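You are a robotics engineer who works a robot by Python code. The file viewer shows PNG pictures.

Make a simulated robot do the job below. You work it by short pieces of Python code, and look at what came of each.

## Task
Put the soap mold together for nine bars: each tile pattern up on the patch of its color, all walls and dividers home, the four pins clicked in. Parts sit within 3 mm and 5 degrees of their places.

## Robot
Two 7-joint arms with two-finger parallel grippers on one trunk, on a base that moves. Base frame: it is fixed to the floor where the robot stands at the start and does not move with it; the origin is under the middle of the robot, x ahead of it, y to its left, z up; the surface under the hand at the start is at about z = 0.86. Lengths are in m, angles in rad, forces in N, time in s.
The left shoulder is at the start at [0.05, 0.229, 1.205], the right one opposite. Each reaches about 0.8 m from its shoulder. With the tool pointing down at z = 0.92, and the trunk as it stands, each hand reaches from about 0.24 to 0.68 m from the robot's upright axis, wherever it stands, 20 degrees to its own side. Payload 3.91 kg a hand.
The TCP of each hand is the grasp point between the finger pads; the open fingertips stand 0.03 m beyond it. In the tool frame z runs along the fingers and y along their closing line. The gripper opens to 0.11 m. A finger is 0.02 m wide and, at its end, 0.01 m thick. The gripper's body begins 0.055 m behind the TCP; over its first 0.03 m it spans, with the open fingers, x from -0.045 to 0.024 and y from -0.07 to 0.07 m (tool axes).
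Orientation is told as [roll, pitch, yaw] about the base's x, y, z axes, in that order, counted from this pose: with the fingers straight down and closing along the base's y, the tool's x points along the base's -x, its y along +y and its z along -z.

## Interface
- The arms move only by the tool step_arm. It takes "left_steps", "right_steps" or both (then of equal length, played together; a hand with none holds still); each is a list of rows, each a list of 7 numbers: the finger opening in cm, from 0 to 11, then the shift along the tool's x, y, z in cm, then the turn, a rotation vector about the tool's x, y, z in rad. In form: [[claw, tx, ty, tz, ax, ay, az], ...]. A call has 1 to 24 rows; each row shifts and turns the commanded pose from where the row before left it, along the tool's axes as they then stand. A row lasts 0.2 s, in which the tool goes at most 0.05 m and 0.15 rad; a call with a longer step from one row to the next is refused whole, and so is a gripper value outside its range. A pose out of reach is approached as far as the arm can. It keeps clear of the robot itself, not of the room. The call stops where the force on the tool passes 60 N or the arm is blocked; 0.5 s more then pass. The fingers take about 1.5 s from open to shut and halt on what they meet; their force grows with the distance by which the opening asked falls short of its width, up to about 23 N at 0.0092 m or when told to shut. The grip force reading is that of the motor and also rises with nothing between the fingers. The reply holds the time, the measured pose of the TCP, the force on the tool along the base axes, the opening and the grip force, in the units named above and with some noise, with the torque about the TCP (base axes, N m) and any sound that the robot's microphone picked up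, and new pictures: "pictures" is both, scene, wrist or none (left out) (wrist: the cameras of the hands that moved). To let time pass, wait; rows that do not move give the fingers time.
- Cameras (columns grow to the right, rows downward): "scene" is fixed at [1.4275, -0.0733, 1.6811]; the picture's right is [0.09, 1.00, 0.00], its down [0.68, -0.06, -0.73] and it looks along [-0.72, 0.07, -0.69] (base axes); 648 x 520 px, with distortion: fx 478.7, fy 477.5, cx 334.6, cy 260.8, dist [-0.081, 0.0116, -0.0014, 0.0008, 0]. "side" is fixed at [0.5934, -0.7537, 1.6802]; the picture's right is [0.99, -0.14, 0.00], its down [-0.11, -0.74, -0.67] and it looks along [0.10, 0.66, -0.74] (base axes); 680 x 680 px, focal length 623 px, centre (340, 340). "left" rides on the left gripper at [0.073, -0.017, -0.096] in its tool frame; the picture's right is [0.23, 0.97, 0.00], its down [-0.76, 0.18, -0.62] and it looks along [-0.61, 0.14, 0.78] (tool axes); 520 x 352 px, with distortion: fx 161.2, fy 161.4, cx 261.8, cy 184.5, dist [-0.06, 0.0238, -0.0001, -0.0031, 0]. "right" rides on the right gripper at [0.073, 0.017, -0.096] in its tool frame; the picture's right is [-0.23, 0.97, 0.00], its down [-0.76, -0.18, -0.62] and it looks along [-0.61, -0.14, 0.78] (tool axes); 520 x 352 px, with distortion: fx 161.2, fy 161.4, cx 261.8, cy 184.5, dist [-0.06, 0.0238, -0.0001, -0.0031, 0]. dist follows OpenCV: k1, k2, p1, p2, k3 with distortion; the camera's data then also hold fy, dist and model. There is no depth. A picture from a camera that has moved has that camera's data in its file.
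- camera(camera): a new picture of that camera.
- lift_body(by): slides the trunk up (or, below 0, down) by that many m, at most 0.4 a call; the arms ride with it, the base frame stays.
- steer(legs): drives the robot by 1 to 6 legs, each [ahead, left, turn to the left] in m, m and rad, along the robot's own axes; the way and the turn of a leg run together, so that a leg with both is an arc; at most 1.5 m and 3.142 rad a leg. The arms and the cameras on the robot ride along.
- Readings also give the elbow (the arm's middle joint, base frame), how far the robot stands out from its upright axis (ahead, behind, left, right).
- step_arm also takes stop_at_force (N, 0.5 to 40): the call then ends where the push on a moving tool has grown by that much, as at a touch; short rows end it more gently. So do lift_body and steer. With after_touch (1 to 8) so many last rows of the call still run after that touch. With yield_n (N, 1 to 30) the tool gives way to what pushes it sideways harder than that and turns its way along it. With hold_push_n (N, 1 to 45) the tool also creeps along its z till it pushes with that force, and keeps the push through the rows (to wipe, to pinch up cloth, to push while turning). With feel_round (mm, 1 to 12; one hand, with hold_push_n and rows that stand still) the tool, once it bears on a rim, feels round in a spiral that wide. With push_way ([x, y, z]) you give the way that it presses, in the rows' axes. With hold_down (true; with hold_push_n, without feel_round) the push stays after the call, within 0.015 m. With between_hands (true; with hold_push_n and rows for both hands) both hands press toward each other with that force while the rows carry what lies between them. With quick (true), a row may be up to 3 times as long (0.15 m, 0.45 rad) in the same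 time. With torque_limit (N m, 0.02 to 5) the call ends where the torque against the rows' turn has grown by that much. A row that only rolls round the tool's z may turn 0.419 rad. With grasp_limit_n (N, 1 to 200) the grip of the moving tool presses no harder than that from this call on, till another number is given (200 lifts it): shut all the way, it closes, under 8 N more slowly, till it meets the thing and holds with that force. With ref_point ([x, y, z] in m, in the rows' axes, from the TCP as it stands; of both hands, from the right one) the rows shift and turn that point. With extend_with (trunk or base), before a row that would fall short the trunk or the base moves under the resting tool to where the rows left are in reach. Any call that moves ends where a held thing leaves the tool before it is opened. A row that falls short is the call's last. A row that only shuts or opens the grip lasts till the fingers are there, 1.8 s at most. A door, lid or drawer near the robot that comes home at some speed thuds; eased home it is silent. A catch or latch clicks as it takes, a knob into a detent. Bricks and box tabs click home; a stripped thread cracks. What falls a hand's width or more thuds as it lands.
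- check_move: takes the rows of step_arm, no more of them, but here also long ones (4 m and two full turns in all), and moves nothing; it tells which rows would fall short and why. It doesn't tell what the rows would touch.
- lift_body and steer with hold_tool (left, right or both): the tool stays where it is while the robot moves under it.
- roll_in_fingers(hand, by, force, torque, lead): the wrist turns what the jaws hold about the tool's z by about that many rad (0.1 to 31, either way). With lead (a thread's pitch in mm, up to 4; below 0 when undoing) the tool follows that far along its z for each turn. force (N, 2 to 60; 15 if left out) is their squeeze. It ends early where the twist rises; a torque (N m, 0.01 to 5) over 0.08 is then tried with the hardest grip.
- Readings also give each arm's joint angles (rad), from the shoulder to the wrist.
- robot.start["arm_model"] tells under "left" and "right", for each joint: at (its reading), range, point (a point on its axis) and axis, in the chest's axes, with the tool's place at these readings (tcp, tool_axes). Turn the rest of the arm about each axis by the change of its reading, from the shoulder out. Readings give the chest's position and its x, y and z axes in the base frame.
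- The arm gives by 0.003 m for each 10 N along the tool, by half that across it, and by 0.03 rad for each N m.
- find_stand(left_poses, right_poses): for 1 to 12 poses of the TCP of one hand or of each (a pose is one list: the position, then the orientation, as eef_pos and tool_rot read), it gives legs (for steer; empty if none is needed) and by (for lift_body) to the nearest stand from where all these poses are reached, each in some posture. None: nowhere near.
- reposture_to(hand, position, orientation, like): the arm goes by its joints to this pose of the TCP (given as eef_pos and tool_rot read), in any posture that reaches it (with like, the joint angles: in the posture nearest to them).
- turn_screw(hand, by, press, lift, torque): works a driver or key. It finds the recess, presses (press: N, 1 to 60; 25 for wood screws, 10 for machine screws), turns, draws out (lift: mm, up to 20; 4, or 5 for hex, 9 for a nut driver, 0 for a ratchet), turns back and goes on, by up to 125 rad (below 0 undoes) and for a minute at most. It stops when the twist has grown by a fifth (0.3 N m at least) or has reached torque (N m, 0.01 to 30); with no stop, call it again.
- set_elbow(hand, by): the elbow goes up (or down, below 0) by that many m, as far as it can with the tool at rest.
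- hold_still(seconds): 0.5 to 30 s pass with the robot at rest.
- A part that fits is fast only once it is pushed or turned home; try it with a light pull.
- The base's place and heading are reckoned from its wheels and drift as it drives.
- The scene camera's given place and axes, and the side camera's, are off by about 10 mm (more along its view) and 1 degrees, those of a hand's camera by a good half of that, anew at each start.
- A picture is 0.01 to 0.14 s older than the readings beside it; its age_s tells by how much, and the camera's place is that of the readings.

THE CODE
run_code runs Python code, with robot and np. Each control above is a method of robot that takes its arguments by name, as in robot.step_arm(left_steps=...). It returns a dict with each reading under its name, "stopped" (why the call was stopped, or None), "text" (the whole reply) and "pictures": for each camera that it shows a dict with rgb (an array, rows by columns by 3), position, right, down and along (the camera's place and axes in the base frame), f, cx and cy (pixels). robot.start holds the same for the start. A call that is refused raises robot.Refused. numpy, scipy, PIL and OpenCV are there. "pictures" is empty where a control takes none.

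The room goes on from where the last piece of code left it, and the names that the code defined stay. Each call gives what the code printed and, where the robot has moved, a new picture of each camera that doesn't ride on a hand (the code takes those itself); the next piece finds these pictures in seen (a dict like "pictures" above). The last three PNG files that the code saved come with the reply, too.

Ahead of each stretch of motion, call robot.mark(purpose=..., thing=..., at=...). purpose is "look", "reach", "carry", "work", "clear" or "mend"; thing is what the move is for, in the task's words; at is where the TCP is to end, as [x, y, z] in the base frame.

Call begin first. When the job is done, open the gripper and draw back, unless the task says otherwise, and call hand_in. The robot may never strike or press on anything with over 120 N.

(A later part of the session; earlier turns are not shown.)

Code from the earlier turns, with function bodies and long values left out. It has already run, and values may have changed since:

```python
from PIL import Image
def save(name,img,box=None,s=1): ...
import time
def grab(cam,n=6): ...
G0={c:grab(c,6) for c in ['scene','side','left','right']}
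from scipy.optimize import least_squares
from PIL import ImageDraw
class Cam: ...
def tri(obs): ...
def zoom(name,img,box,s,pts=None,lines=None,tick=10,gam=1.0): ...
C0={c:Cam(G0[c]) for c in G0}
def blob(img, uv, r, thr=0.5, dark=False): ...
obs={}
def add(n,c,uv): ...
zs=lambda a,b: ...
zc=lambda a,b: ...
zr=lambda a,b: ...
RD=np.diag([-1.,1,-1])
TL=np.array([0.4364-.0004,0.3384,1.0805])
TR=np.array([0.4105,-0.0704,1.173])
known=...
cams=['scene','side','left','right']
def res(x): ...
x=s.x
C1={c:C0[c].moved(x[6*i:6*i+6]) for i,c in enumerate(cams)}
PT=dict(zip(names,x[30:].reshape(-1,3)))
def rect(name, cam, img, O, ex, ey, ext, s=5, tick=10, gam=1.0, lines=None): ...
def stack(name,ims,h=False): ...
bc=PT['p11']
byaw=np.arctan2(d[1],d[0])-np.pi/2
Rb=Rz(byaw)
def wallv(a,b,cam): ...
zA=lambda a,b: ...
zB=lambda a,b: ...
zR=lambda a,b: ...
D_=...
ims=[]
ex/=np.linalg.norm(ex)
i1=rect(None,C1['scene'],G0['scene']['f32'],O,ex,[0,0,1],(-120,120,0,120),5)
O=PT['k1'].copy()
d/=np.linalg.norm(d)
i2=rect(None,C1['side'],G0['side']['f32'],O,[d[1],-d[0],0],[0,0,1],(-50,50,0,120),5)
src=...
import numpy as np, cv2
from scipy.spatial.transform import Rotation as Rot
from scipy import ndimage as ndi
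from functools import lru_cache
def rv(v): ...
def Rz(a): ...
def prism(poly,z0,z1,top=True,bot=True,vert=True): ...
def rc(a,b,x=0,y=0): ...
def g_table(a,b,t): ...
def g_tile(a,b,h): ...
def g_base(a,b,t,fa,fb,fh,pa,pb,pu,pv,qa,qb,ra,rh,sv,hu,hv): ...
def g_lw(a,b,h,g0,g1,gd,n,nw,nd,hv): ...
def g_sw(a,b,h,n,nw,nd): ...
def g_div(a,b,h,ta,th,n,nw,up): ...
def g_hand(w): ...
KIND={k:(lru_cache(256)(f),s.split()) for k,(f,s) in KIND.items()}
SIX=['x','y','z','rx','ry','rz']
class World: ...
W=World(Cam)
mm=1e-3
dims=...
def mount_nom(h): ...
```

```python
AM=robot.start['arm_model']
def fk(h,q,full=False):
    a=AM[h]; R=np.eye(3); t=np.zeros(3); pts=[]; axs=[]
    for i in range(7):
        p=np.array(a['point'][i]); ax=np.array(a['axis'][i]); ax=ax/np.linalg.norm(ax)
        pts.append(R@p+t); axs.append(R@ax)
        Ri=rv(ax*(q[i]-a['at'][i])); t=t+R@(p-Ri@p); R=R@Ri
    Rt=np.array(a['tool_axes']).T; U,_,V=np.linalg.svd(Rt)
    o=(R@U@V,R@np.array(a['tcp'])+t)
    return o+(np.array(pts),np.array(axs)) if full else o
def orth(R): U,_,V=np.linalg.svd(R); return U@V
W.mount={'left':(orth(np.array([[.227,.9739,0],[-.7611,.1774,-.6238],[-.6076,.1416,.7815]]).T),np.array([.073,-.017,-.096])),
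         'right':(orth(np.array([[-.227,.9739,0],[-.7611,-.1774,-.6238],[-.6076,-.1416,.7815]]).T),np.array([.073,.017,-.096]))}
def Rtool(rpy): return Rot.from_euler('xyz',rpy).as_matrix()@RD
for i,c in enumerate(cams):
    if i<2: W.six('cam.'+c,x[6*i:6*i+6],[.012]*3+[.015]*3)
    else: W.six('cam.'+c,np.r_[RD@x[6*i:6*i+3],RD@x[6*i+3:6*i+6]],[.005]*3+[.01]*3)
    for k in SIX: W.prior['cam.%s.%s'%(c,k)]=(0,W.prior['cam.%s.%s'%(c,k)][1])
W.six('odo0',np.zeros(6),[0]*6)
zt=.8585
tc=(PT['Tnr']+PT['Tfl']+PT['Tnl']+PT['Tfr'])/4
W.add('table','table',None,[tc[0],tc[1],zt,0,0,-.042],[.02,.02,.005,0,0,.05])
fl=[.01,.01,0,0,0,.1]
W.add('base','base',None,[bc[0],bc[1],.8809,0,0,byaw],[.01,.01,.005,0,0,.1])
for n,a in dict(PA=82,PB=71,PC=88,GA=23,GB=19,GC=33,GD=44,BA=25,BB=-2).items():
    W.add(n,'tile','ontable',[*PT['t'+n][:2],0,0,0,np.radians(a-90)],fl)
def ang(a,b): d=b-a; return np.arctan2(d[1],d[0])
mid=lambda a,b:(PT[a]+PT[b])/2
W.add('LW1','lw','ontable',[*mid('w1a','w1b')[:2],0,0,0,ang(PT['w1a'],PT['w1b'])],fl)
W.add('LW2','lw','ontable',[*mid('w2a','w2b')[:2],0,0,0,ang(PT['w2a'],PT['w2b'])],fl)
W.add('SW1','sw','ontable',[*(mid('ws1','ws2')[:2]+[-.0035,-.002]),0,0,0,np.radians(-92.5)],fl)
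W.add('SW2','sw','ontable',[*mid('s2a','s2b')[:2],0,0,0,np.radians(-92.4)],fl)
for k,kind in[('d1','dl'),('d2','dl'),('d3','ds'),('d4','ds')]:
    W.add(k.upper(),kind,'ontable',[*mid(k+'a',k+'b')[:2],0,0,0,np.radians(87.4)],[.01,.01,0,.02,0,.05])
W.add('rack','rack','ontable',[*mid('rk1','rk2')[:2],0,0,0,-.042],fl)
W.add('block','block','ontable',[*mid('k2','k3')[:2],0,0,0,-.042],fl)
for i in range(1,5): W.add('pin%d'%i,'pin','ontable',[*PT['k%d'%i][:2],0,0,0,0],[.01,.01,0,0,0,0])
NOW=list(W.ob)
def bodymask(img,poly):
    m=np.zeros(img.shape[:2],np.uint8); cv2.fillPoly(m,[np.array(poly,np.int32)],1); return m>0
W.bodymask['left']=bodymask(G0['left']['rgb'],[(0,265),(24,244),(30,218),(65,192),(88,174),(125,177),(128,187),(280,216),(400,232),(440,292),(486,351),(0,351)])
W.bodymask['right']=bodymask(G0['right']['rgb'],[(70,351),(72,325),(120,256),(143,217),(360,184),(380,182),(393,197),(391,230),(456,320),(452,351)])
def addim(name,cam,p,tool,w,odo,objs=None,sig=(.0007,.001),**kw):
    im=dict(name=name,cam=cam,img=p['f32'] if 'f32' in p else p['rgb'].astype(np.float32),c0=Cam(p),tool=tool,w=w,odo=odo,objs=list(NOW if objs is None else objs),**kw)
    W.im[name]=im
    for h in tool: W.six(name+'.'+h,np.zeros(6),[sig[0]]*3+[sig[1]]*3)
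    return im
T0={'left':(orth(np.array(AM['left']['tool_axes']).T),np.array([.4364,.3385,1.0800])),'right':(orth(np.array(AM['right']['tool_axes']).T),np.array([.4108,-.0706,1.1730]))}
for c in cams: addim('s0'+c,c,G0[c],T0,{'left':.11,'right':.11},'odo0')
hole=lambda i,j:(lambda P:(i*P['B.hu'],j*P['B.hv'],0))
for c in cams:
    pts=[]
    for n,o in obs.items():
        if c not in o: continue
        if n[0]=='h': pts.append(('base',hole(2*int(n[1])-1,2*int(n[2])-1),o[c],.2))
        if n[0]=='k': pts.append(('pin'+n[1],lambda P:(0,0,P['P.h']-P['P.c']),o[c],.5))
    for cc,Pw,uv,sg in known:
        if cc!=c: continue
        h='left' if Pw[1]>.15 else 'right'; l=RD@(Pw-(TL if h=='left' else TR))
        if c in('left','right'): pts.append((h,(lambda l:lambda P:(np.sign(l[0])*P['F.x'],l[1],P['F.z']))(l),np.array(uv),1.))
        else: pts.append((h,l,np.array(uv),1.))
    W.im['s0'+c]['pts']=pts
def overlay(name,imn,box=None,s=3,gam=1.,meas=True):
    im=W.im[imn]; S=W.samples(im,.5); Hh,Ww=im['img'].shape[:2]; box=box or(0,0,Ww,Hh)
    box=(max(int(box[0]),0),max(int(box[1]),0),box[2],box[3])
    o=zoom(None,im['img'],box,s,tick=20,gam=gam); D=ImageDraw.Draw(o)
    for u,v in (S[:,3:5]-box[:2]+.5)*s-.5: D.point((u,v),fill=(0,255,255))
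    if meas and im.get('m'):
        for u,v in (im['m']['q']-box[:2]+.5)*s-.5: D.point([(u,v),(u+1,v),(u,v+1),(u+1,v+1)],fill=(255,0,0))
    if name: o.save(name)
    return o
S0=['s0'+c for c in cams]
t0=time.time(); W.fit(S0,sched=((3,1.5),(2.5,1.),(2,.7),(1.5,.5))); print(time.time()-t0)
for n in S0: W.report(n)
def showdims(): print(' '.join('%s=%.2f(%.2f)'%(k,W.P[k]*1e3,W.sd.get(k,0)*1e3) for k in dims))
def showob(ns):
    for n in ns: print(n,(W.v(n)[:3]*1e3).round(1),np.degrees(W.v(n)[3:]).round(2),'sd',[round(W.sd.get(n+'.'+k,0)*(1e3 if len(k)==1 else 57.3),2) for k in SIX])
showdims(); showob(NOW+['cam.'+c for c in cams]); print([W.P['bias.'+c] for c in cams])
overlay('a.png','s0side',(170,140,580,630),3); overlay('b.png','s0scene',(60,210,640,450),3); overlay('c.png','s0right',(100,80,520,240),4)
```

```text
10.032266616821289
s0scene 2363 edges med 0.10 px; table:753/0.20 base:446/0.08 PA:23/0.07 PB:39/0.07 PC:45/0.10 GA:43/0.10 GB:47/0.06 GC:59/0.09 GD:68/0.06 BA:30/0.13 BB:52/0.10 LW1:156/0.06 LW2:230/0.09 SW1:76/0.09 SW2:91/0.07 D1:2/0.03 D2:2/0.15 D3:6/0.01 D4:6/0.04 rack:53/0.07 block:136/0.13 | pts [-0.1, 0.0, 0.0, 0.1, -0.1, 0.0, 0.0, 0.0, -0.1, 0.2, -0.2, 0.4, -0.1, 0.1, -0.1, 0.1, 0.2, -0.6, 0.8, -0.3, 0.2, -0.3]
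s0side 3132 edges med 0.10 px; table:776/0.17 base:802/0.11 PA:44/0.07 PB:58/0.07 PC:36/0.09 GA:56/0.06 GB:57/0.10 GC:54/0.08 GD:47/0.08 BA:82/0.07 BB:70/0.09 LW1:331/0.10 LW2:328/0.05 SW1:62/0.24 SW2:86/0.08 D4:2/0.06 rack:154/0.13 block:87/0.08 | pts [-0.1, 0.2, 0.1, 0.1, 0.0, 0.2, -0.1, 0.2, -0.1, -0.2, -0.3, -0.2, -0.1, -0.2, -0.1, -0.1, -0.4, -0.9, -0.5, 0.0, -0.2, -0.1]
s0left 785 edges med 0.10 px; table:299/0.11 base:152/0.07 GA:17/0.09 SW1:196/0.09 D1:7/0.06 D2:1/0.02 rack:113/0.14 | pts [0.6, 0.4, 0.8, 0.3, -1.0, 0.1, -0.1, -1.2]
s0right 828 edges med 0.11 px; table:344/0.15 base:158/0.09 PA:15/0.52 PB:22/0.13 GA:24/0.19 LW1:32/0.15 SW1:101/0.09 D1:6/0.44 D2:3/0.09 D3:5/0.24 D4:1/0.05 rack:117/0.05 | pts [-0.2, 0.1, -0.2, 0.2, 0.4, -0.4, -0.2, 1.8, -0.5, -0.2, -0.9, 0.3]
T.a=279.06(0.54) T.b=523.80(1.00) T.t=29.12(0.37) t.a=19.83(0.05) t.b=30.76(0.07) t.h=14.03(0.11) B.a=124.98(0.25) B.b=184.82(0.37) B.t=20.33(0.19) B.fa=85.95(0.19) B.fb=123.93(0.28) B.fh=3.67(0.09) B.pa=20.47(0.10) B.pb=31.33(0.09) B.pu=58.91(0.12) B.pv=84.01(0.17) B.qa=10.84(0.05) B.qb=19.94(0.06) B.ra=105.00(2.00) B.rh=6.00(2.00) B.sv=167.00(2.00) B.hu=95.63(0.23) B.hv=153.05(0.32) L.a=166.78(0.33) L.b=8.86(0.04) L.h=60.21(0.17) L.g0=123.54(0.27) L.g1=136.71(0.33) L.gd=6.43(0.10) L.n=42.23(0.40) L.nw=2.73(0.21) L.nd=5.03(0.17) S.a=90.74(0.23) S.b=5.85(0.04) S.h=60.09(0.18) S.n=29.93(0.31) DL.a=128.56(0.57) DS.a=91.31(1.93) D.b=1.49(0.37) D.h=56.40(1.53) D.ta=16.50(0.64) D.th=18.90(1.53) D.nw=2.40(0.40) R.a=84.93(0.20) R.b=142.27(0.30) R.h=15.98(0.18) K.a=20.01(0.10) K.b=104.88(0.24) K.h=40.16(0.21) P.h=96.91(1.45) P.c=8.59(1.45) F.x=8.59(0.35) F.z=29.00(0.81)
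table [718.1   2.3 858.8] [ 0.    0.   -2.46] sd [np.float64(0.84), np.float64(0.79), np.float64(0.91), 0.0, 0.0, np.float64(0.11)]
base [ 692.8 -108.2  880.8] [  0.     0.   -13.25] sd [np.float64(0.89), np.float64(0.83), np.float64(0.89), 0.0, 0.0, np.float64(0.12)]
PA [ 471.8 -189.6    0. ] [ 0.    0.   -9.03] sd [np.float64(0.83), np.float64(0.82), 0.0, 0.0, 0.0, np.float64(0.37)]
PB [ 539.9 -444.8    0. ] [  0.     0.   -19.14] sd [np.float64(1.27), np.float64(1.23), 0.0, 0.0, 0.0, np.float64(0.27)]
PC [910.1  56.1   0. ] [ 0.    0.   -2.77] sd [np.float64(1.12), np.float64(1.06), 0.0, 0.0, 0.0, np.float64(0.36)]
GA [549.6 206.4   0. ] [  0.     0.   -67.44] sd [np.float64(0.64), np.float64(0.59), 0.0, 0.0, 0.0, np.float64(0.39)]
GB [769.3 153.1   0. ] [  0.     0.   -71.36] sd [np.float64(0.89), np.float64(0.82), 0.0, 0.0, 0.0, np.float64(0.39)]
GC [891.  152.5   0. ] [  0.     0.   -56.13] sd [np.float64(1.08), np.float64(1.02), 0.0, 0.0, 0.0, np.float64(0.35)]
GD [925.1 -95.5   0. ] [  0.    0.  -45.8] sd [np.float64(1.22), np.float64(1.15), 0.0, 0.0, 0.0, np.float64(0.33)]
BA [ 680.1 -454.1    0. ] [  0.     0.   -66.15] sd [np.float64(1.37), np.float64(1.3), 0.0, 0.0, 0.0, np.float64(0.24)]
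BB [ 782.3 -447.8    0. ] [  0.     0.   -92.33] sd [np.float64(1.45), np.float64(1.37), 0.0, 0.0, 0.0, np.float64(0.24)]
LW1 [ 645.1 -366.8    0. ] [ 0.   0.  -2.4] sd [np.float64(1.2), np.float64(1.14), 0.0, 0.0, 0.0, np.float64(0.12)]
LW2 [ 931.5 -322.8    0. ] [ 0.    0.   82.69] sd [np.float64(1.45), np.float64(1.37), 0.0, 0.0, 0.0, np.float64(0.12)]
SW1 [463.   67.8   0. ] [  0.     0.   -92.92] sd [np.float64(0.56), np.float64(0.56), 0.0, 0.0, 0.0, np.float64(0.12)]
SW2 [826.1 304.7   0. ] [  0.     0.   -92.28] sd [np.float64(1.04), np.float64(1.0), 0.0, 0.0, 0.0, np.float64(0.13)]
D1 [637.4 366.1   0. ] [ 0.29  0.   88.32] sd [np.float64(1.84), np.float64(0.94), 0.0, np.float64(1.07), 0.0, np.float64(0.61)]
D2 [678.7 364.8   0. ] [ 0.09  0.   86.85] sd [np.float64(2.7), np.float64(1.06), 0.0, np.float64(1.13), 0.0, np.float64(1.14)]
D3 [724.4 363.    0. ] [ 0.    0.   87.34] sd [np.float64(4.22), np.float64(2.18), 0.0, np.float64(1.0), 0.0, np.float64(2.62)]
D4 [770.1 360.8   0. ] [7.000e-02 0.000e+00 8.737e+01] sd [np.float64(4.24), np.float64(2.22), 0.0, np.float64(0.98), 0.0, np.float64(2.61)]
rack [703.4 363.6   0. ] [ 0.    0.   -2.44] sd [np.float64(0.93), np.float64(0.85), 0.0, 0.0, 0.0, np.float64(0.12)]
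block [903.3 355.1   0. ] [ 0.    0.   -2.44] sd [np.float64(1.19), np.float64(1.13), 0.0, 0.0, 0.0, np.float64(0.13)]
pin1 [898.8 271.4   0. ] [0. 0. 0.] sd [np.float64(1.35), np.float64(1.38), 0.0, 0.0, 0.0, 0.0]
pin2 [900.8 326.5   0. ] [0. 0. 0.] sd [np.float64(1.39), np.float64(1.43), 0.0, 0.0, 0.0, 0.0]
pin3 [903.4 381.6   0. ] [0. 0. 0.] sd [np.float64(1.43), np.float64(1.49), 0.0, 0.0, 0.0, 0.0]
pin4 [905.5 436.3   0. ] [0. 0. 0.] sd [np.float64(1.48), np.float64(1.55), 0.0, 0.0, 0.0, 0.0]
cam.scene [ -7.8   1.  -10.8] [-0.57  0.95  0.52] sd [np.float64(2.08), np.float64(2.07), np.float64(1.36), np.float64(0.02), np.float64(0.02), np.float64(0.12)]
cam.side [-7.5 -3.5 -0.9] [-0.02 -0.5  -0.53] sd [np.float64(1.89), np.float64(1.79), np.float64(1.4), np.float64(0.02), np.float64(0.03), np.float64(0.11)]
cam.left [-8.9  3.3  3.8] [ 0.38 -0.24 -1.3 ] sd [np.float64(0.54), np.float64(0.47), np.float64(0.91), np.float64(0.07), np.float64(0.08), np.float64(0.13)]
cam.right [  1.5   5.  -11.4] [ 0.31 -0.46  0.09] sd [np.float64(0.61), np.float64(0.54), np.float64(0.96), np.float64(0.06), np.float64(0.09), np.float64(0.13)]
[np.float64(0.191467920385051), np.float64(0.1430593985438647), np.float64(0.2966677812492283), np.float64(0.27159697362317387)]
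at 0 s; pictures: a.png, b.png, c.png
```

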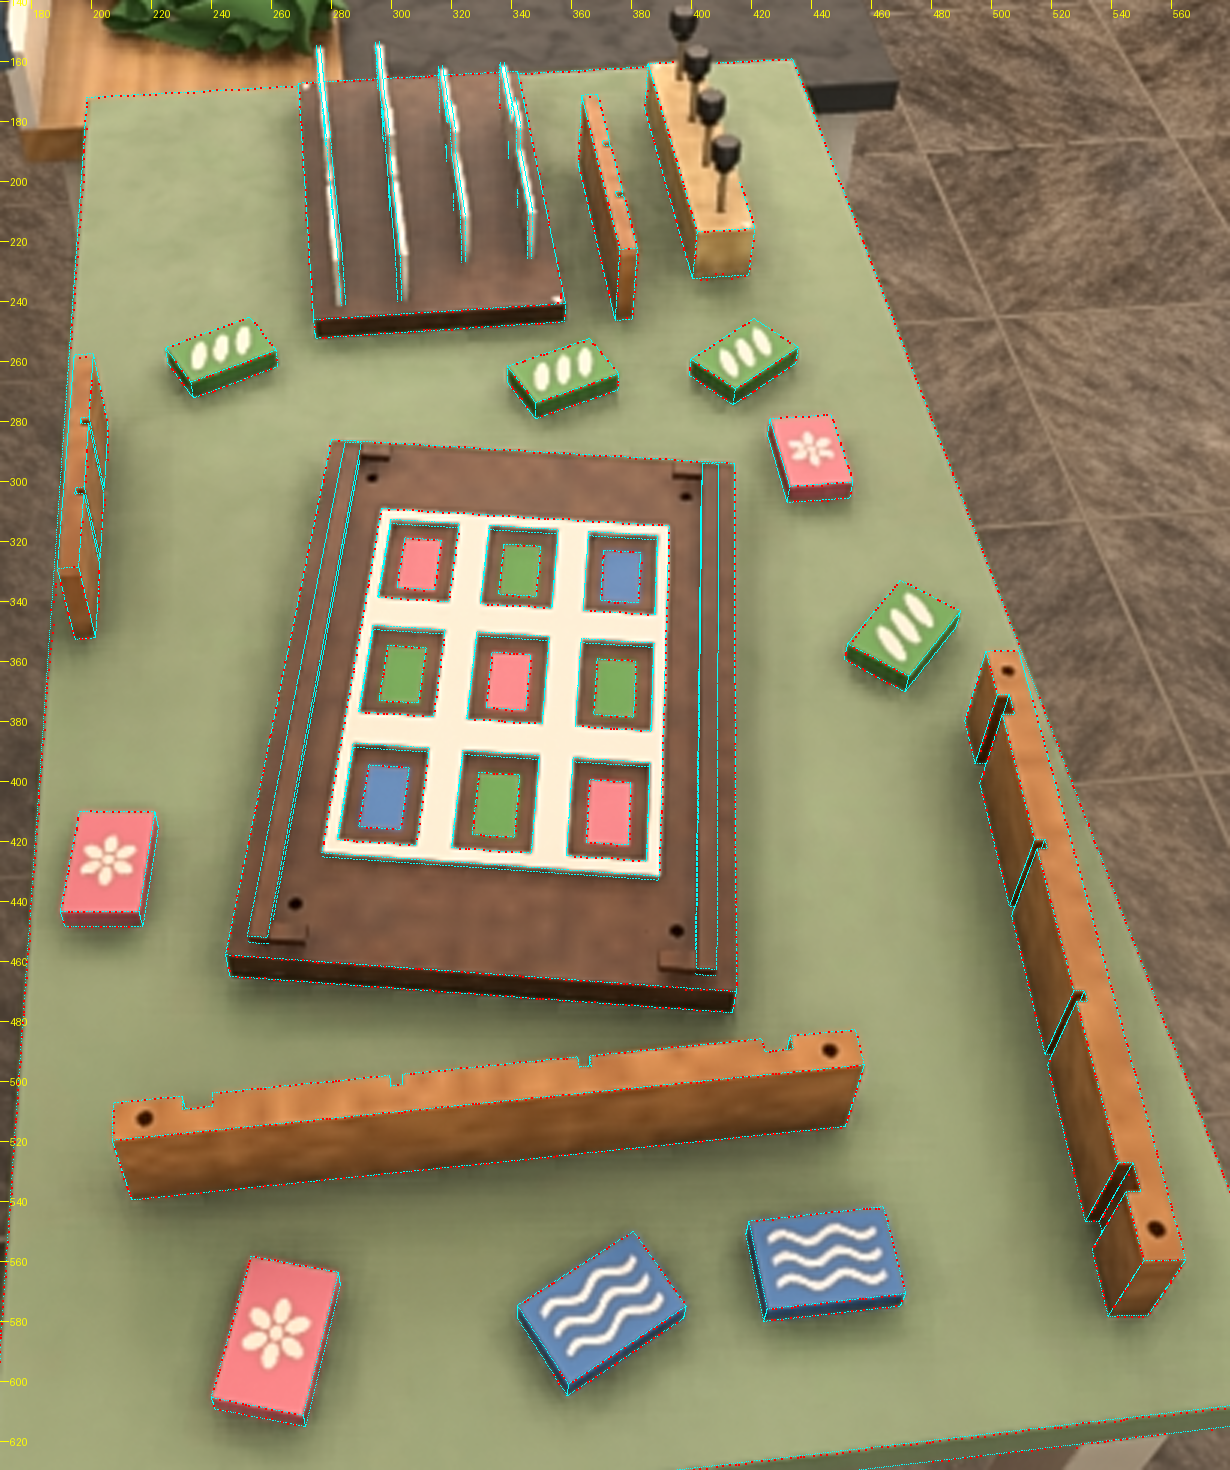

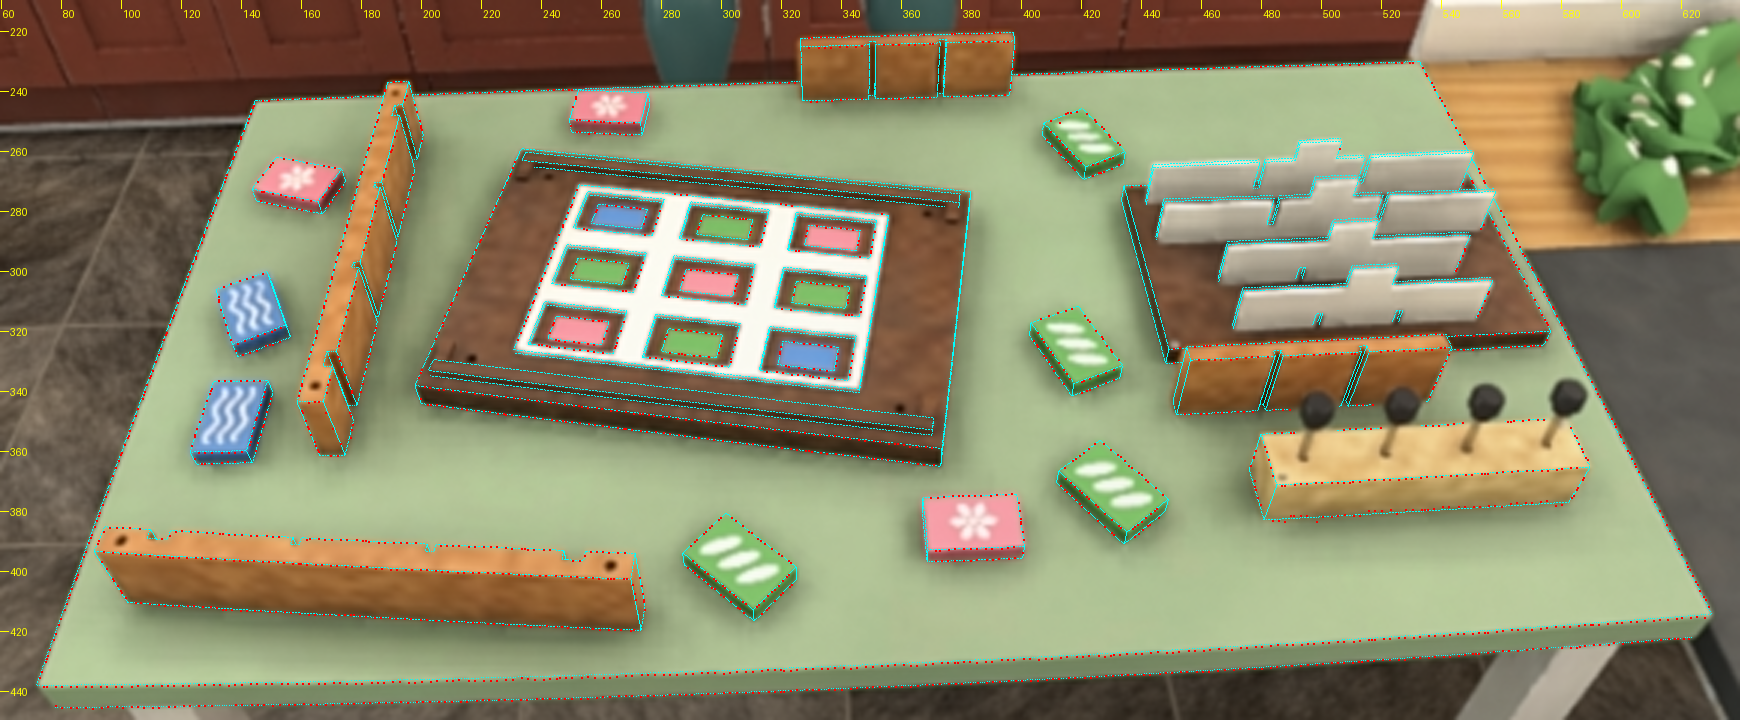

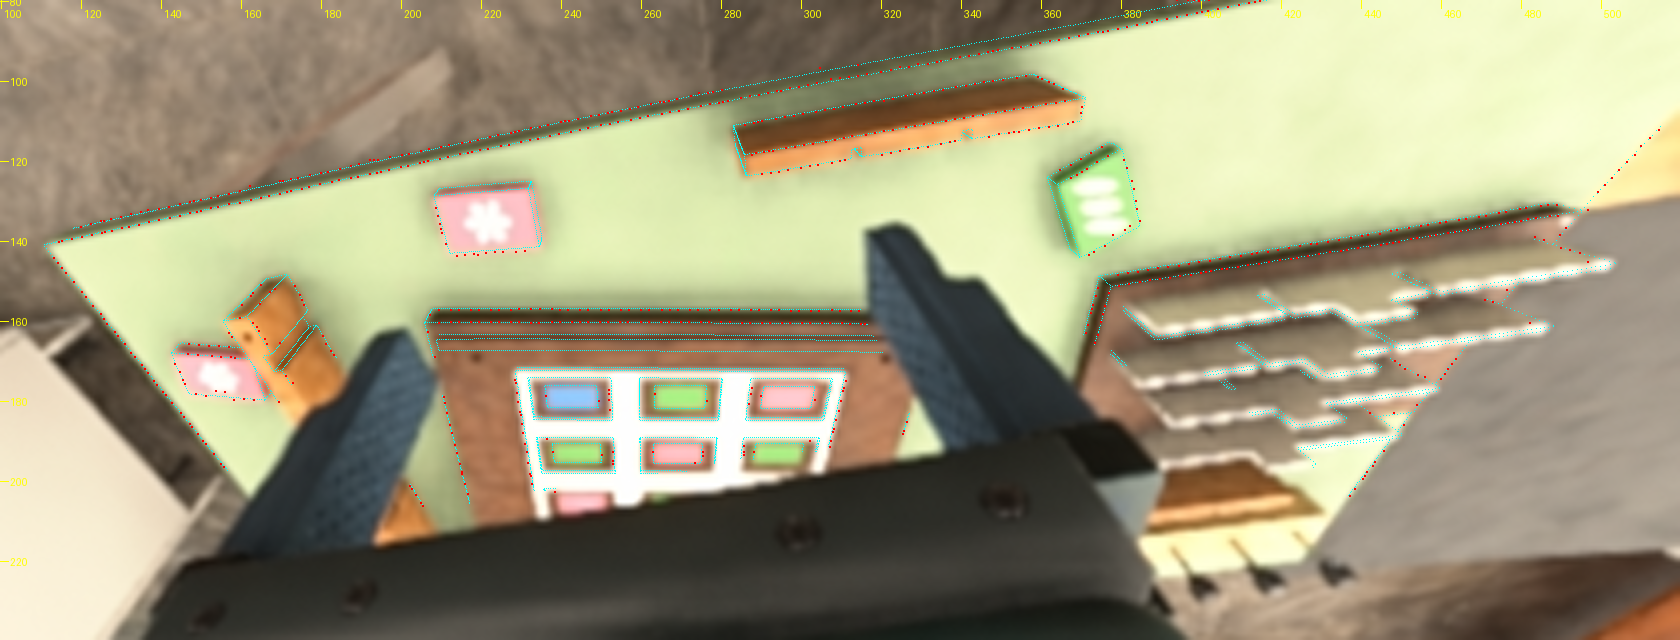

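```python
rad=np.radians
def xy(n): return W.pose(n)[1][:2]
def inb(u,v,z=0):
    R,t=W.pose('base'); return R@np.array([u,v,z])+t
by=W.P['base.rz']
def Pz(p,z,yaw): return [float(p[0]),float(p[1]),z,0,0,float(rad(yaw))]
zt=W.P['table.z']; zg=zt+.036
Rp=[Pz(xy('GD'),zg,-46),Pz(xy('LW2'),zt+.06,-97),Pz(xy('LW2'),zt+.16,-97),Pz(xy('BB'),zg,-92),Pz(xy('PB'),zg,-19),Pz(xy('LW1'),zt+.06,-2),Pz(inb(-.095,0),zt+.08,-103),Pz(inb(.095,0),zt+.08,-103),Pz(inb(.059,.084),zg+.022,-13),Pz(inb(-.059,-.084),zg+.022,-13)]
Lp=[Pz(xy('PC'),zg,-3),Pz(xy('GC'),zg,-56),Pz(xy('GB'),zg,-71),Pz(inb(.059,0),zg+.022,-13),Pz(inb(-.059,0),zg+.022,-13)]
r=robot.find_stand(left_poses=Lp,right_poses=Rp); print(r['text'])
r=robot.find_stand(left_poses=[Pz(xy('SW1'),zt+.06,-93)]+Lp,right_poses=Rp); print(r['text'])
Lq=[Pz(xy('pin1'),zt+.11,0),Pz(xy('pin4'),zt+.11,0),Pz(xy('pin4'),zt+.18,0)]+[Pz(inb(i*.0955,j*.153),zt+.2,-13) for i in(-1,1) for j in(-1,1)]
r=robot.find_stand(left_poses=Lq); print(r['text'])
Ls=[Pz(xy('SW1'),zt+.06,-93),Pz(xy('SW2'),zt+.06,88),Pz(xy('D1'),zt+.07,88),Pz(xy('D4'),zt+.07,88),Pz(inb(0,.13),zt+.15,-13),Pz(inb(0,-.13),zt+.15,-13),Pz(inb(0.03,0),zt+.15,77)]
r=robot.find_stand(left_poses=Ls); print(r['text'])
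r=robot.find_stand(left_poses=[Pz(xy('GA'),zg,-67)],right_poses=[Pz(xy('PA'),zg,-9)]); print(r['text'])
```

```text
legs: None
by: None
legs: None
by: None
legs: [[0.225, 0.075, 0.0], [0.0, 0.0, -1.047]]
by: -0.1
legs: [[0.225, 0.0, 0.0], [0.0, 0.0, -1.571]]
by: -0.3
legs: [[0.075, 0.0, 0.0]]
by: 0.0
at 0 s; pictures: scene, side
```

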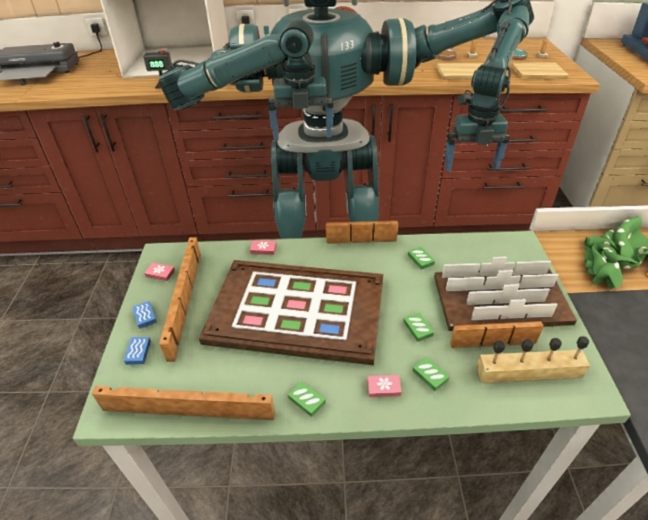

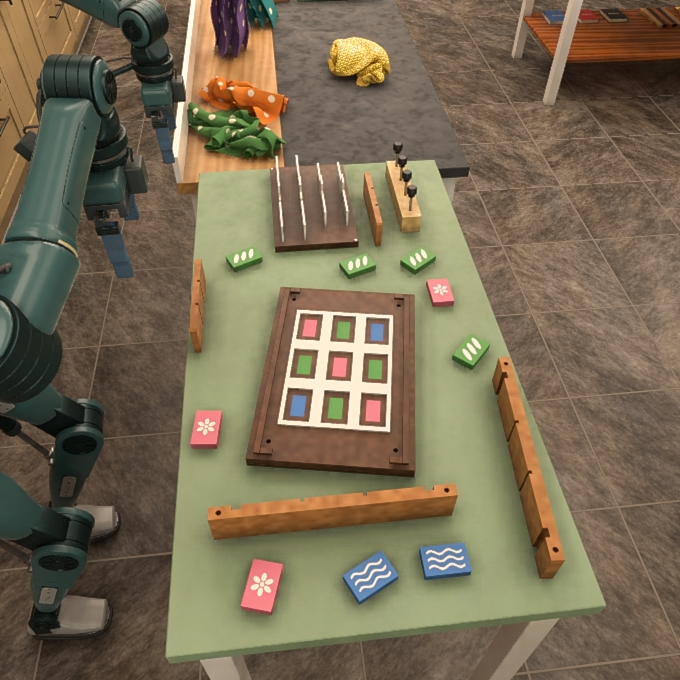

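```python
for xx in(.80,.85,.88,.92,.96):
    r=robot.find_stand(left_poses=[[xx,.229,.9,0,0,0]],right_poses=[[xx,-.229,.9,0,0,-.5]]); print(xx,r['text'].replace('\n',' '))
for n,Rq in dict(far=Rp[:3],farplace=Rp[:4]+Rp[6:],tiles=[Rp[0],Rp[3],Rp[4],Rp[8],Rp[9]]).items():
    print(n,robot.find_stand(right_poses=Rq)['text'].replace('\n',' '))
print('L',robot.find_stand(left_poses=Lp)['text'].replace('\n',' '))
print('LR',robot.find_stand(left_poses=Lp,right_poses=Rp[:3])['text'].replace('\n',' '))
Cs=W.cam(W.im['s0side']); Cc=W.cam(W.im['s0scene'])
def ony(C,uv,y): d=C.ray(uv); return (C.pos+d*(y-C.pos[1])/d[1]).round(3)
print('knee',ony(Cs,(58,562),-.18),ony(Cs,(93,520),-.12),'toe',Cs.onz((112,612),.03).round(3))
for n,uv in dict(waist=(322,120),plate=(325,151),belly=(325,178),chestlow=(330,100),num=(346,46)).items():
    print(n,[(lambda d:(Cc.pos+d*(xx-Cc.pos[0])/d[0]).round(3).tolist())(Cc.ray(uv)) for xx in(0,.06,.12)])
zoom('a.png',G0['scene']['rgb'],(150,0,540,240),4,gam=.7)
zoom('b.png',G0['right']['rgb'],(150,0,330,60),5,gam=.7)
```

```text
0.8 legs: [[0.3, 0.075, 0.0]] by: 0.0
0.85 legs: [[0.3, 0.0, 0.0]] by: -0.1
0.88 legs: [[0.3, 0.0, 0.0]] by: -0.1
0.92 legs: [[1.2, 0.0, 0.0]] by: 0.0
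0.96 legs: [[1.2, 0.0, 0.0]] by: 0.0
far legs: [[0.225, -0.075, 0.0], [0.0, 0.0, 1.047]] by: -0.1
farplace legs: [[0.225, -0.075, 0.0], [0.0, 0.0, 0.524]] by: -0.1
tiles legs: [[0.225, 0.0, 0.0], [0.0, 0.0, 0.524]] by: -0.1
L legs: [[0.225, 0.0, 0.0], [0.0, 0.0, -1.047]] by: -0.1
LR legs: None by: None
knee [ 0.12 -0.18  0.46] [ 0.192 -0.12   0.499] toe [ 0.11  -0.131  0.03 ]
waist [[0.0, -0.004, 0.981], [0.06, -0.007, 1.01], [0.12, -0.01, 1.039]]
plate [[0.0, 0.002, 0.869], [0.06, -0.001, 0.903], [0.12, -0.004, 0.937]]
belly [[0.0, -0.0, 0.763], [0.06, -0.003, 0.801], [0.12, -0.006, 0.84]]
chestlow [[0.0, 0.022, 1.047], [0.06, 0.018, 1.073], [0.12, 0.014, 1.099]]
num [[0.0, 0.071, 1.209], [0.06, 0.065, 1.229], [0.12, 0.059, 1.248]]
at 0 s; pictures: scene, side, a.png, b.png
```

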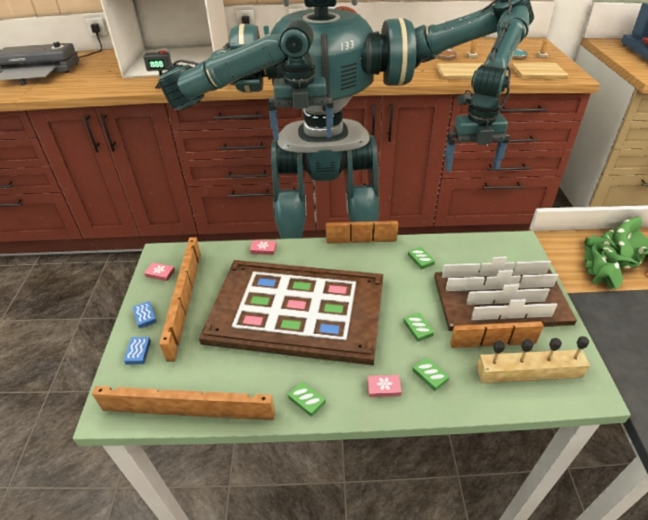

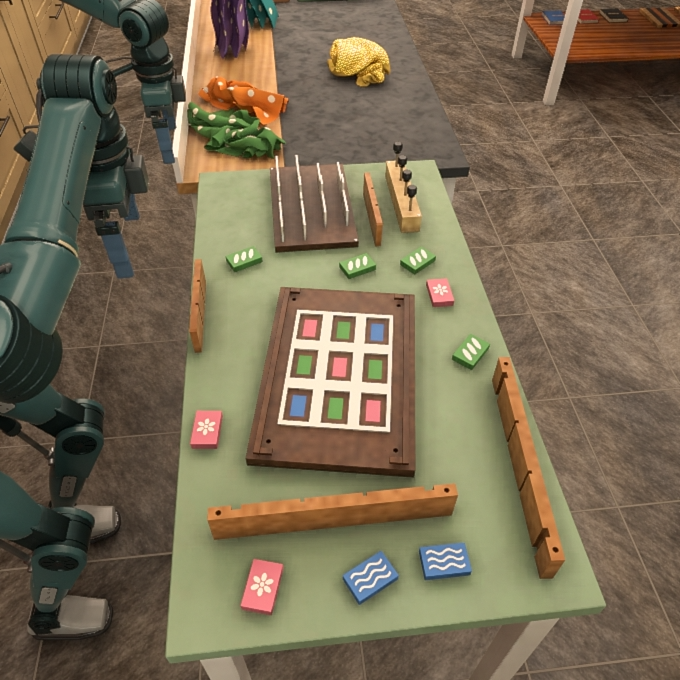

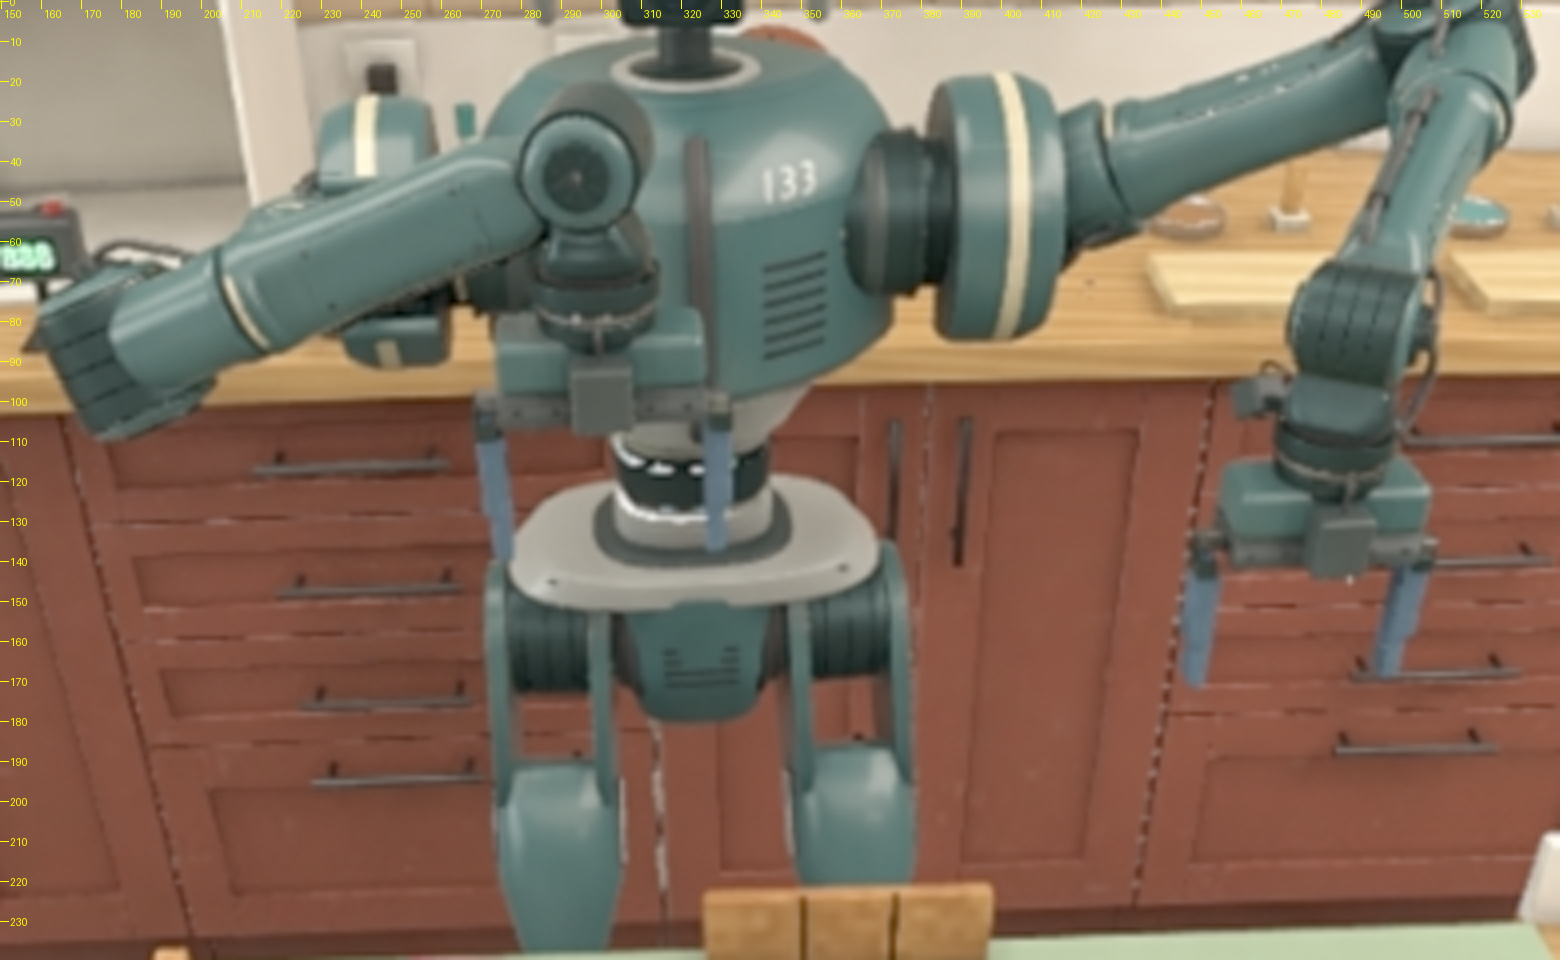

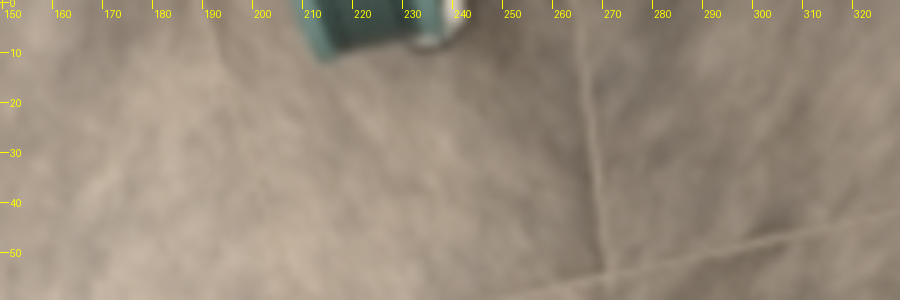

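```python
src2=r'''
def smooth(x): x=np.clip(x,0,1); return x*x*(3-2*x)
def split(R,near):
    U=R@RD; yaw=np.arctan2(U[1,0]-U[0,1],U[0,0]+U[1,1]); yaw+=2*np.pi*np.round((near-yaw)/(2*np.pi))
    return yaw,Rot.from_matrix(Rz(-yaw)@U).as_rotvec()
def join(yaw,tilt=(0,0,0)): return Rz(yaw)@rv(tilt)@RD
def blend(pts,r):
    pts=[np.array(p,float) for p in pts]; o=[pts[0]]
    rs=np.broadcast_to(r,(max(len(pts)-2,0),))
    for i in range(1,len(pts)-1):
        a,b,c=pts[i-1:i+2]; la,lc=np.linalg.norm(a-b),np.linalg.norm(c-b)
        ka=min(rs[i-1],la*(.9 if i==1 else .5)); kc=min(rs[i-1],lc*(.9 if i==len(pts)-2 else .5))
        A=b+(a-b)/max(la,1e-9)*ka; Cc=b+(c-b)/max(lc,1e-9)*kc
        o+=[(1-u)**2*A+2*u*(1-u)*b+u*u*Cc for u in np.linspace(0,1,30)]
    o=np.array(o+[pts[-1]]); s=np.r_[0,np.cumsum(np.linalg.norm(np.diff(o,axis=0),axis=1)+1e-9)]
    S=np.linspace(0,s[-1],600); return np.stack([np.interp(S,s,o[:,k]) for k in range(3)],1),S
def plan(h,pts,yaw=None,tilt=(0,0,0),w=None,r=.05,turn=(0,0),grip=(0,0),v=.04,wv=.13,acc=.012,end=1.0):
    # pts: via points and goal (world); turn/grip: lengths at start and end with no turning / finger motion
    b=BEL[h]; y0,t0=split(b['R'],b['yaw']); yaw=y0 if yaw is None else yaw; w=b['w'] if w is None else w
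    Pp,S=blend([b['t']]+list(pts),r); L=S[-1]
    u=np.clip((S-turn[0])/max(L-turn[0]-turn[1],1e-6),0,1); u=ndi.uniform_filter1d(u,61,mode='nearest'); u=(u-u[0])/(u[-1]-u[0])
    Y=y0+(yaw-y0)*u; Tl=t0+(np.array(tilt)-t0)*u[:,None]; G=b['w']+(w-b['w'])*np.clip((S-grip[0])/max(L-grip[0]-grip[1],1e-6),0,1)
    e=np.r_[0,np.cumsum(np.max([np.diff(S),np.hypot(np.diff(Y),np.linalg.norm(np.diff(Tl,axis=0),axis=1))*v/wv,abs(np.diff(G))*v/.014],0))]
    em=(e[1:]+e[:-1])/2; sp=np.minimum(v,np.minimum(np.sqrt(2*acc*em),np.sqrt(2*acc*end*(e[-1]-em))))
    t=np.r_[0,np.cumsum(np.diff(e)/sp)]; N=max(int(np.ceil(t[-1])),1); ti=np.linspace(0,t[-1],N+1)[1:]
    I=lambda a:np.interp(ti,t,a)
    return [(np.array([a,b_,c]),y,np.array([p,q,0]),g) for a,b_,c,y,p,q,g in zip(I(Pp[:,0]),I(Pp[:,1]),I(Pp[:,2]),I(Y),I(Tl[:,0]),I(Tl[:,1]),I(G))]
def torows(h,poses):
    R,t=BEL[h]['R'],BEL[h]['t']; rows=[]
    for p,y,tl,g in poses:
        R2=join(y,tl); rows.append([float(g*100)]+[float(a) for a in R.T@(p-t)*100]+[float(a) for a in Rot.from_matrix(R.T@R2).as_rotvec()]); R,t=R2,p
    return rows
def odoW(R,t): Ro,to=W.T(ODO); return Ro@R,Ro@np.array(t)+to
def reading(r,h): return Rtool(r[h+'_tool_rot']),np.array(r[h+'_eef_pos'])
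def brief(r,h):
    R,t=odoW(*reading(r,h)); y,tl=split(R,BEL[h]['yaw'])
    print('t=%.1f'%r['t'],h,'stopped:',r['stopped'],'pos',(t*1e3).round(1),'yaw %.2f'%np.degrees(y),'tilt',np.degrees(tl[:2]).round(2),'F',r[h+'_wrist_force'],'Tq',r[h+'_torque'],'w',r[h+'_gripper_width'],'grip',r[h+'_grasp_force'],'q',r[h+'_joint angles'],'elbow',r[h+'_elbow'],'chest',r['chest position'])
    std=('t:','left_','right_','trunk','robot x','stands','chest')
    for l in r['text'].split('\n'):
        if not l.startswith(std): print('   >',l)
def run(h,poses,show=True,**kw):
    global LAST
    for i in range(0,len(poses),24):
        ps=poses[i:i+24]; r=robot.step_arm(**{h+'_steps':torows(h,ps)},**kw); LAST=r
        p,y,tl,g=ps[-1]
        LOG.append((h,ps[-1],{k:v for k,v in r.items() if k!='pictures'}))
        if r['stopped']:
            R,t=odoW(*reading(r,h)); BEL[h].update(R=R,t=t,yaw=split(R,BEL[h]['yaw'])[0],w=g); break
        BEL[h].update(R=join(y,tl),t=p.copy(),yaw=y,w=g)
    if show: brief(r,h)
    return r
def here(h,w=None,n=1):
    b=BEL[h]; y,tl=split(b['R'],b['yaw']); return [(b['t'].copy(),y,tl,b['w'] if w is None else w)]*n
def stay(poses,w=None,n=1): p,y,tl,g=poses[-1]; return poses+[(p,y,tl,g if w is None else w)]*n
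def check(h,poses):
    k=int(np.ceil(len(poses)/24)); ps=poses[k-1::k]
    if ps[-1] is not poses[-1]: ps=ps[:23]+[poses[-1]]
    print(len(poses),'rows:',robot.check_move(**{h+'_steps':torows(h,ps)})['text'])
def mark(p,thing,at): 
    Ro,to=W.T(ODO); robot.mark(purpose=p,thing=thing,at=[round(float(a),4) for a in Ro.T@(np.array(at)-to)])
def snap(name,cs,n=3,objs=None):
    r=LAST; tool={}; w={}; pics={c:grab(c,n) for c in cs}
    for h in('left','right'):
        R,t=reading(r,h); w[h]=r[h+'_gripper_width']
        if h in pics:
            Cc=Cam(pics[h]); Rm,tm=W.mount[h]; R2=Cc.R@Rm.T; t2=Cc.pos-R2@tm
            R=orth(R+2*R2); t=(t+t2)/2
        tool[h]=(R,t)
    caps=[]
    for h in('left','right'):
        ch=np.array(r['chest position']); Rb_=np.array(r['chest axes']).T; pts=fk(h,r[h+'_joint angles'],True)[2]@Rb_.T+ch
        pts=[odoW(np.eye(3),p)[1] for p in pts]; caps+=[(pts[1],pts[3],.07),(pts[3],pts[5],.058),(pts[5],pts[6],.055)]
    for c in cs:
        im=addim(name,c,pics[c],tool,w,ODO,objs); W.im[name+c]=W.im.pop(name); im['r']={k:v for k,v in r.items() if k!='pictures'}
        if c in('scene','side'): im['caps']=caps
    SETS[name]=[name+c for c in cs]
    return SETS[name]
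def keys(*ns): return [n+'.'+k for n in ns for k in SIX]
def toolnow(name,h): return W.tool(W.im[SETS[name][0]],h)
def believe(name,h,quiet=False):
    R,t=toolnow(name,h); b=BEL[h]
    if not quiet: print('seen - believed',((t-b['t'])*1e3).round(2),np.degrees(Rot.from_matrix(R@b['R'].T).as_rotvec()).round(2),' seen - read',(W.v(name+'.'+h)[:3]*1e3).round(2),np.degrees(W.v(name+'.'+h)[3:]).round(2))
    b.update(R=R,t=t,yaw=split(R,b['yaw'])[0])
'''
open('mv.py','w').write(src2); exec(src2)
ODO='odo0'; LOG=[]; SETS={'s0':S0}; LAST=robot.start
for c in cams: W.im['s0'+c]['name']='s0'
for h in('left','right'): W.six('s0.'+h,np.zeros(6),[.0007]*3+[.001]*3)
for n in['D1','D2','D3','D4']:
    k=n.lower(); W.six(n,[*(mid(k+'a',k+'b')[:2]+[.0016,-.0005]),0,0,0,rad(87.56)],[.002,.002,0,.02,0,.004])
W.fit(S0,sched=((1.5,.5),))
BEL={}
for h in('left','right'):
    R,t=toolnow('s0',h); BEL[h]=dict(R=R,t=t,yaw=0.,w=.11)
zt=W.P['table.z']
pR=plan('right',[[*xy('PA'),zt+.12],[*xy('PA'),zt+.065]],W.P['PA.rz'],w=.076,r=.08,turn=(0,.02),grip=(0,.03)); check('right',pR)
pL=plan('left',[[*xy('GA'),zt+.12],[*xy('GA'),zt+.065]],W.P['GA.rz'],w=.076,r=.08,turn=(0,.02),grip=(0,.03)); check('left',pL)
print(np.round(torows('right',pR),2))
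```

```text
11 rows: every row is in reach
13 rows: left hand would fall short: row 9, 10, 11, 12 (row 9: joint 1, 2 at its end (1 is at the shoulder); short by 0.01 m and 0.052 rad; another posture of the arm reaches the last pose; with extend_with the robot looks for a place from which the rows are in reach)
[[ 1.092e+01 -1.600e-01 -3.200e-01  5.200e-01  0.000e+00  0.000e+00
   0.000e+00]
 [ 1.069e+01 -4.400e-01 -8.500e-01  1.380e+00  0.000e+00  0.000e+00
   1.000e-02]
 [ 1.033e+01 -7.300e-01 -1.380e+00  2.250e+00  0.000e+00  0.000e+00
   2.000e-02]
 [ 9.850e+00 -1.000e+00 -1.820e+00  3.000e+00  0.000e+00  0.000e+00
   2.000e-02]
 [ 9.350e+00 -1.070e+00 -1.850e+00  3.090e+00  0.000e+00  0.000e+00
   2.000e-02]
 [ 8.850e+00 -1.110e+00 -1.830e+00  3.090e+00  0.000e+00  0.000e+00
   2.000e-02]
 [ 8.350e+00 -1.040e+00 -1.630e+00  3.220e+00  0.000e+00  0.000e+00
   2.000e-02]
 [ 7.870e+00 -8.100e-01 -1.210e+00  3.340e+00  0.000e+00  0.000e+00
   2.000e-02]
 [ 7.600e+00 -3.800e-01 -5.400e-01  2.660e+00  0.000e+00  0.000e+00
   2.000e-02]
 [ 7.600e+00 -8.000e-02 -1.100e-01  1.680e+00  0.000e+00  0.000e+00
   0.000e+00]
 [ 7.600e+00 -0.000e+00 -0.000e+00  6.300e-01  0.000e+00  0.000e+00
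   0.000e+00]]
at 0 s; pictures: scene, side
```

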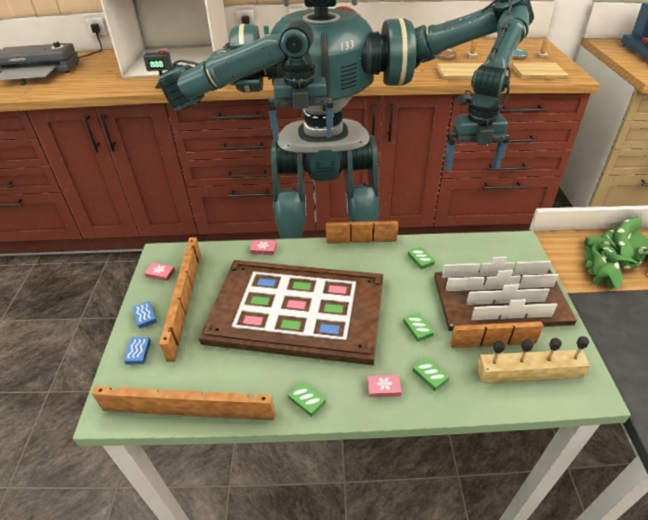

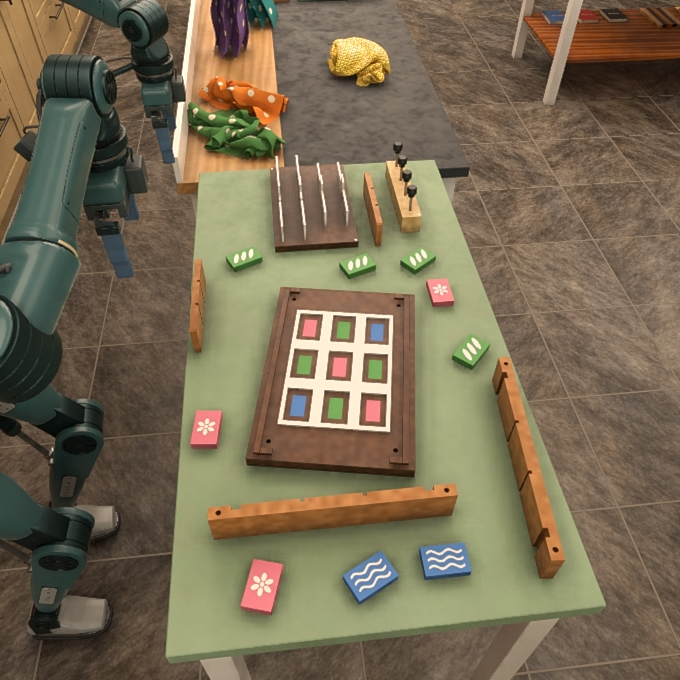

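```python
def ik(h,R,t,q0,el=None):
    rg=np.array(AM[h]['range'])
    def f(q):
        R2,t2,pts,_=fk(h,q,True); r=list((t2-t)*100)+list(Rot.from_matrix(R2@R.T).as_rotvec()*20)
        r+=list((q-q0)*.003)
        if el is not None: r.append((pts[3][2]-el)*2)
        return np.array(r)
    s=least_squares(f,np.clip(q0,rg[:,0]+.01,rg[:,1]-.01),bounds=(rg[:,0],rg[:,1])); R2,t2,pts,_=fk(h,s.x,True)
    return s.x,np.linalg.norm(t2-t)+.1*np.linalg.norm(Rot.from_matrix(R2@R.T).as_rotvec()),pts
rng=np.random.default_rng(0); CH=np.array([0,0,1.2055])
tgt=np.array([*xy('GA'),1.05])-CH; sols=[]
for i in range(40):
    rg=np.array(AM['left']['range']); q,e,pts=ik('left',join(W.P['GA.rz']),tgt,rng.uniform(rg[:,0],rg[:,1]),el=.03)
    if e<1e-3 and not any(np.abs(q-s).max()<.2 for s in sols): sols.append(q); print(q.round(2),(pts[3]+CH).round(3))
q0=np.array(AM['left']['at'])
for q in sols:
    print('--',q.round(2)); 
    for u in np.linspace(0,1,7):
        R,t,pts,_=fk('left',q0+(q-q0)*u,True); print((t+CH).round(2),R[:,2].round(2),(pts[3]+CH).round(2))
```

```text
[ 1.69  0.62 -1.65  1.35 -1.47  1.58  2.7 ] [0.313 0.392 1.236]
[ 1.69  0.62 -1.65  1.35  1.67 -1.58 -0.45] [0.313 0.392 1.235]
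-- [ 1.69  0.62 -1.65  1.35 -1.47  1.58  2.7 ]
[0.44 0.34 1.08] [ 0.  0. -1.] [0.18 0.48 1.34]
[0.52 0.5  1.14] [ 0.65  0.19 -0.73] [0.1  0.52 1.31]
[0.55 0.57 1.17] [ 0.95  0.17 -0.28] [0.07 0.54 1.23]
[0.58 0.48 1.16] [ 0.97 -0.23  0.04] [0.1  0.53 1.16]
[0.58 0.29 1.13] [ 0.63 -0.78 -0.01] [0.17 0.5  1.13]
[0.54 0.17 1.06] [ 0.08 -0.83 -0.56] [0.26 0.46 1.15]
[0.55 0.21 1.05] [-0. -0. -1.] [0.31 0.39 1.24]
-- [ 1.69  0.62 -1.65  1.35  1.67 -1.58 -0.45]
[0.44 0.34 1.08] [ 0.  0. -1.] [0.18 0.48 1.34]
[0.41 0.46 1.09] [ 0.08 -0.07 -0.99] [0.1  0.52 1.31]
[0.39 0.49 1.04] [ 0.11 -0.24 -0.97] [0.07 0.54 1.23]
[0.41 0.45 0.98] [ 0.08 -0.41 -0.91] [0.1  0.53 1.16]
[0.46 0.35 0.96] [-0.02 -0.47 -0.88] [0.17 0.5  1.13]
[0.51 0.26 0.99] [-0.09 -0.33 -0.94] [0.26 0.46 1.15]
[0.55 0.21 1.05] [ 0.  0. -1.] [0.31 0.39 1.24]
at 0 s; pictures: none, as the robot has not moved
```

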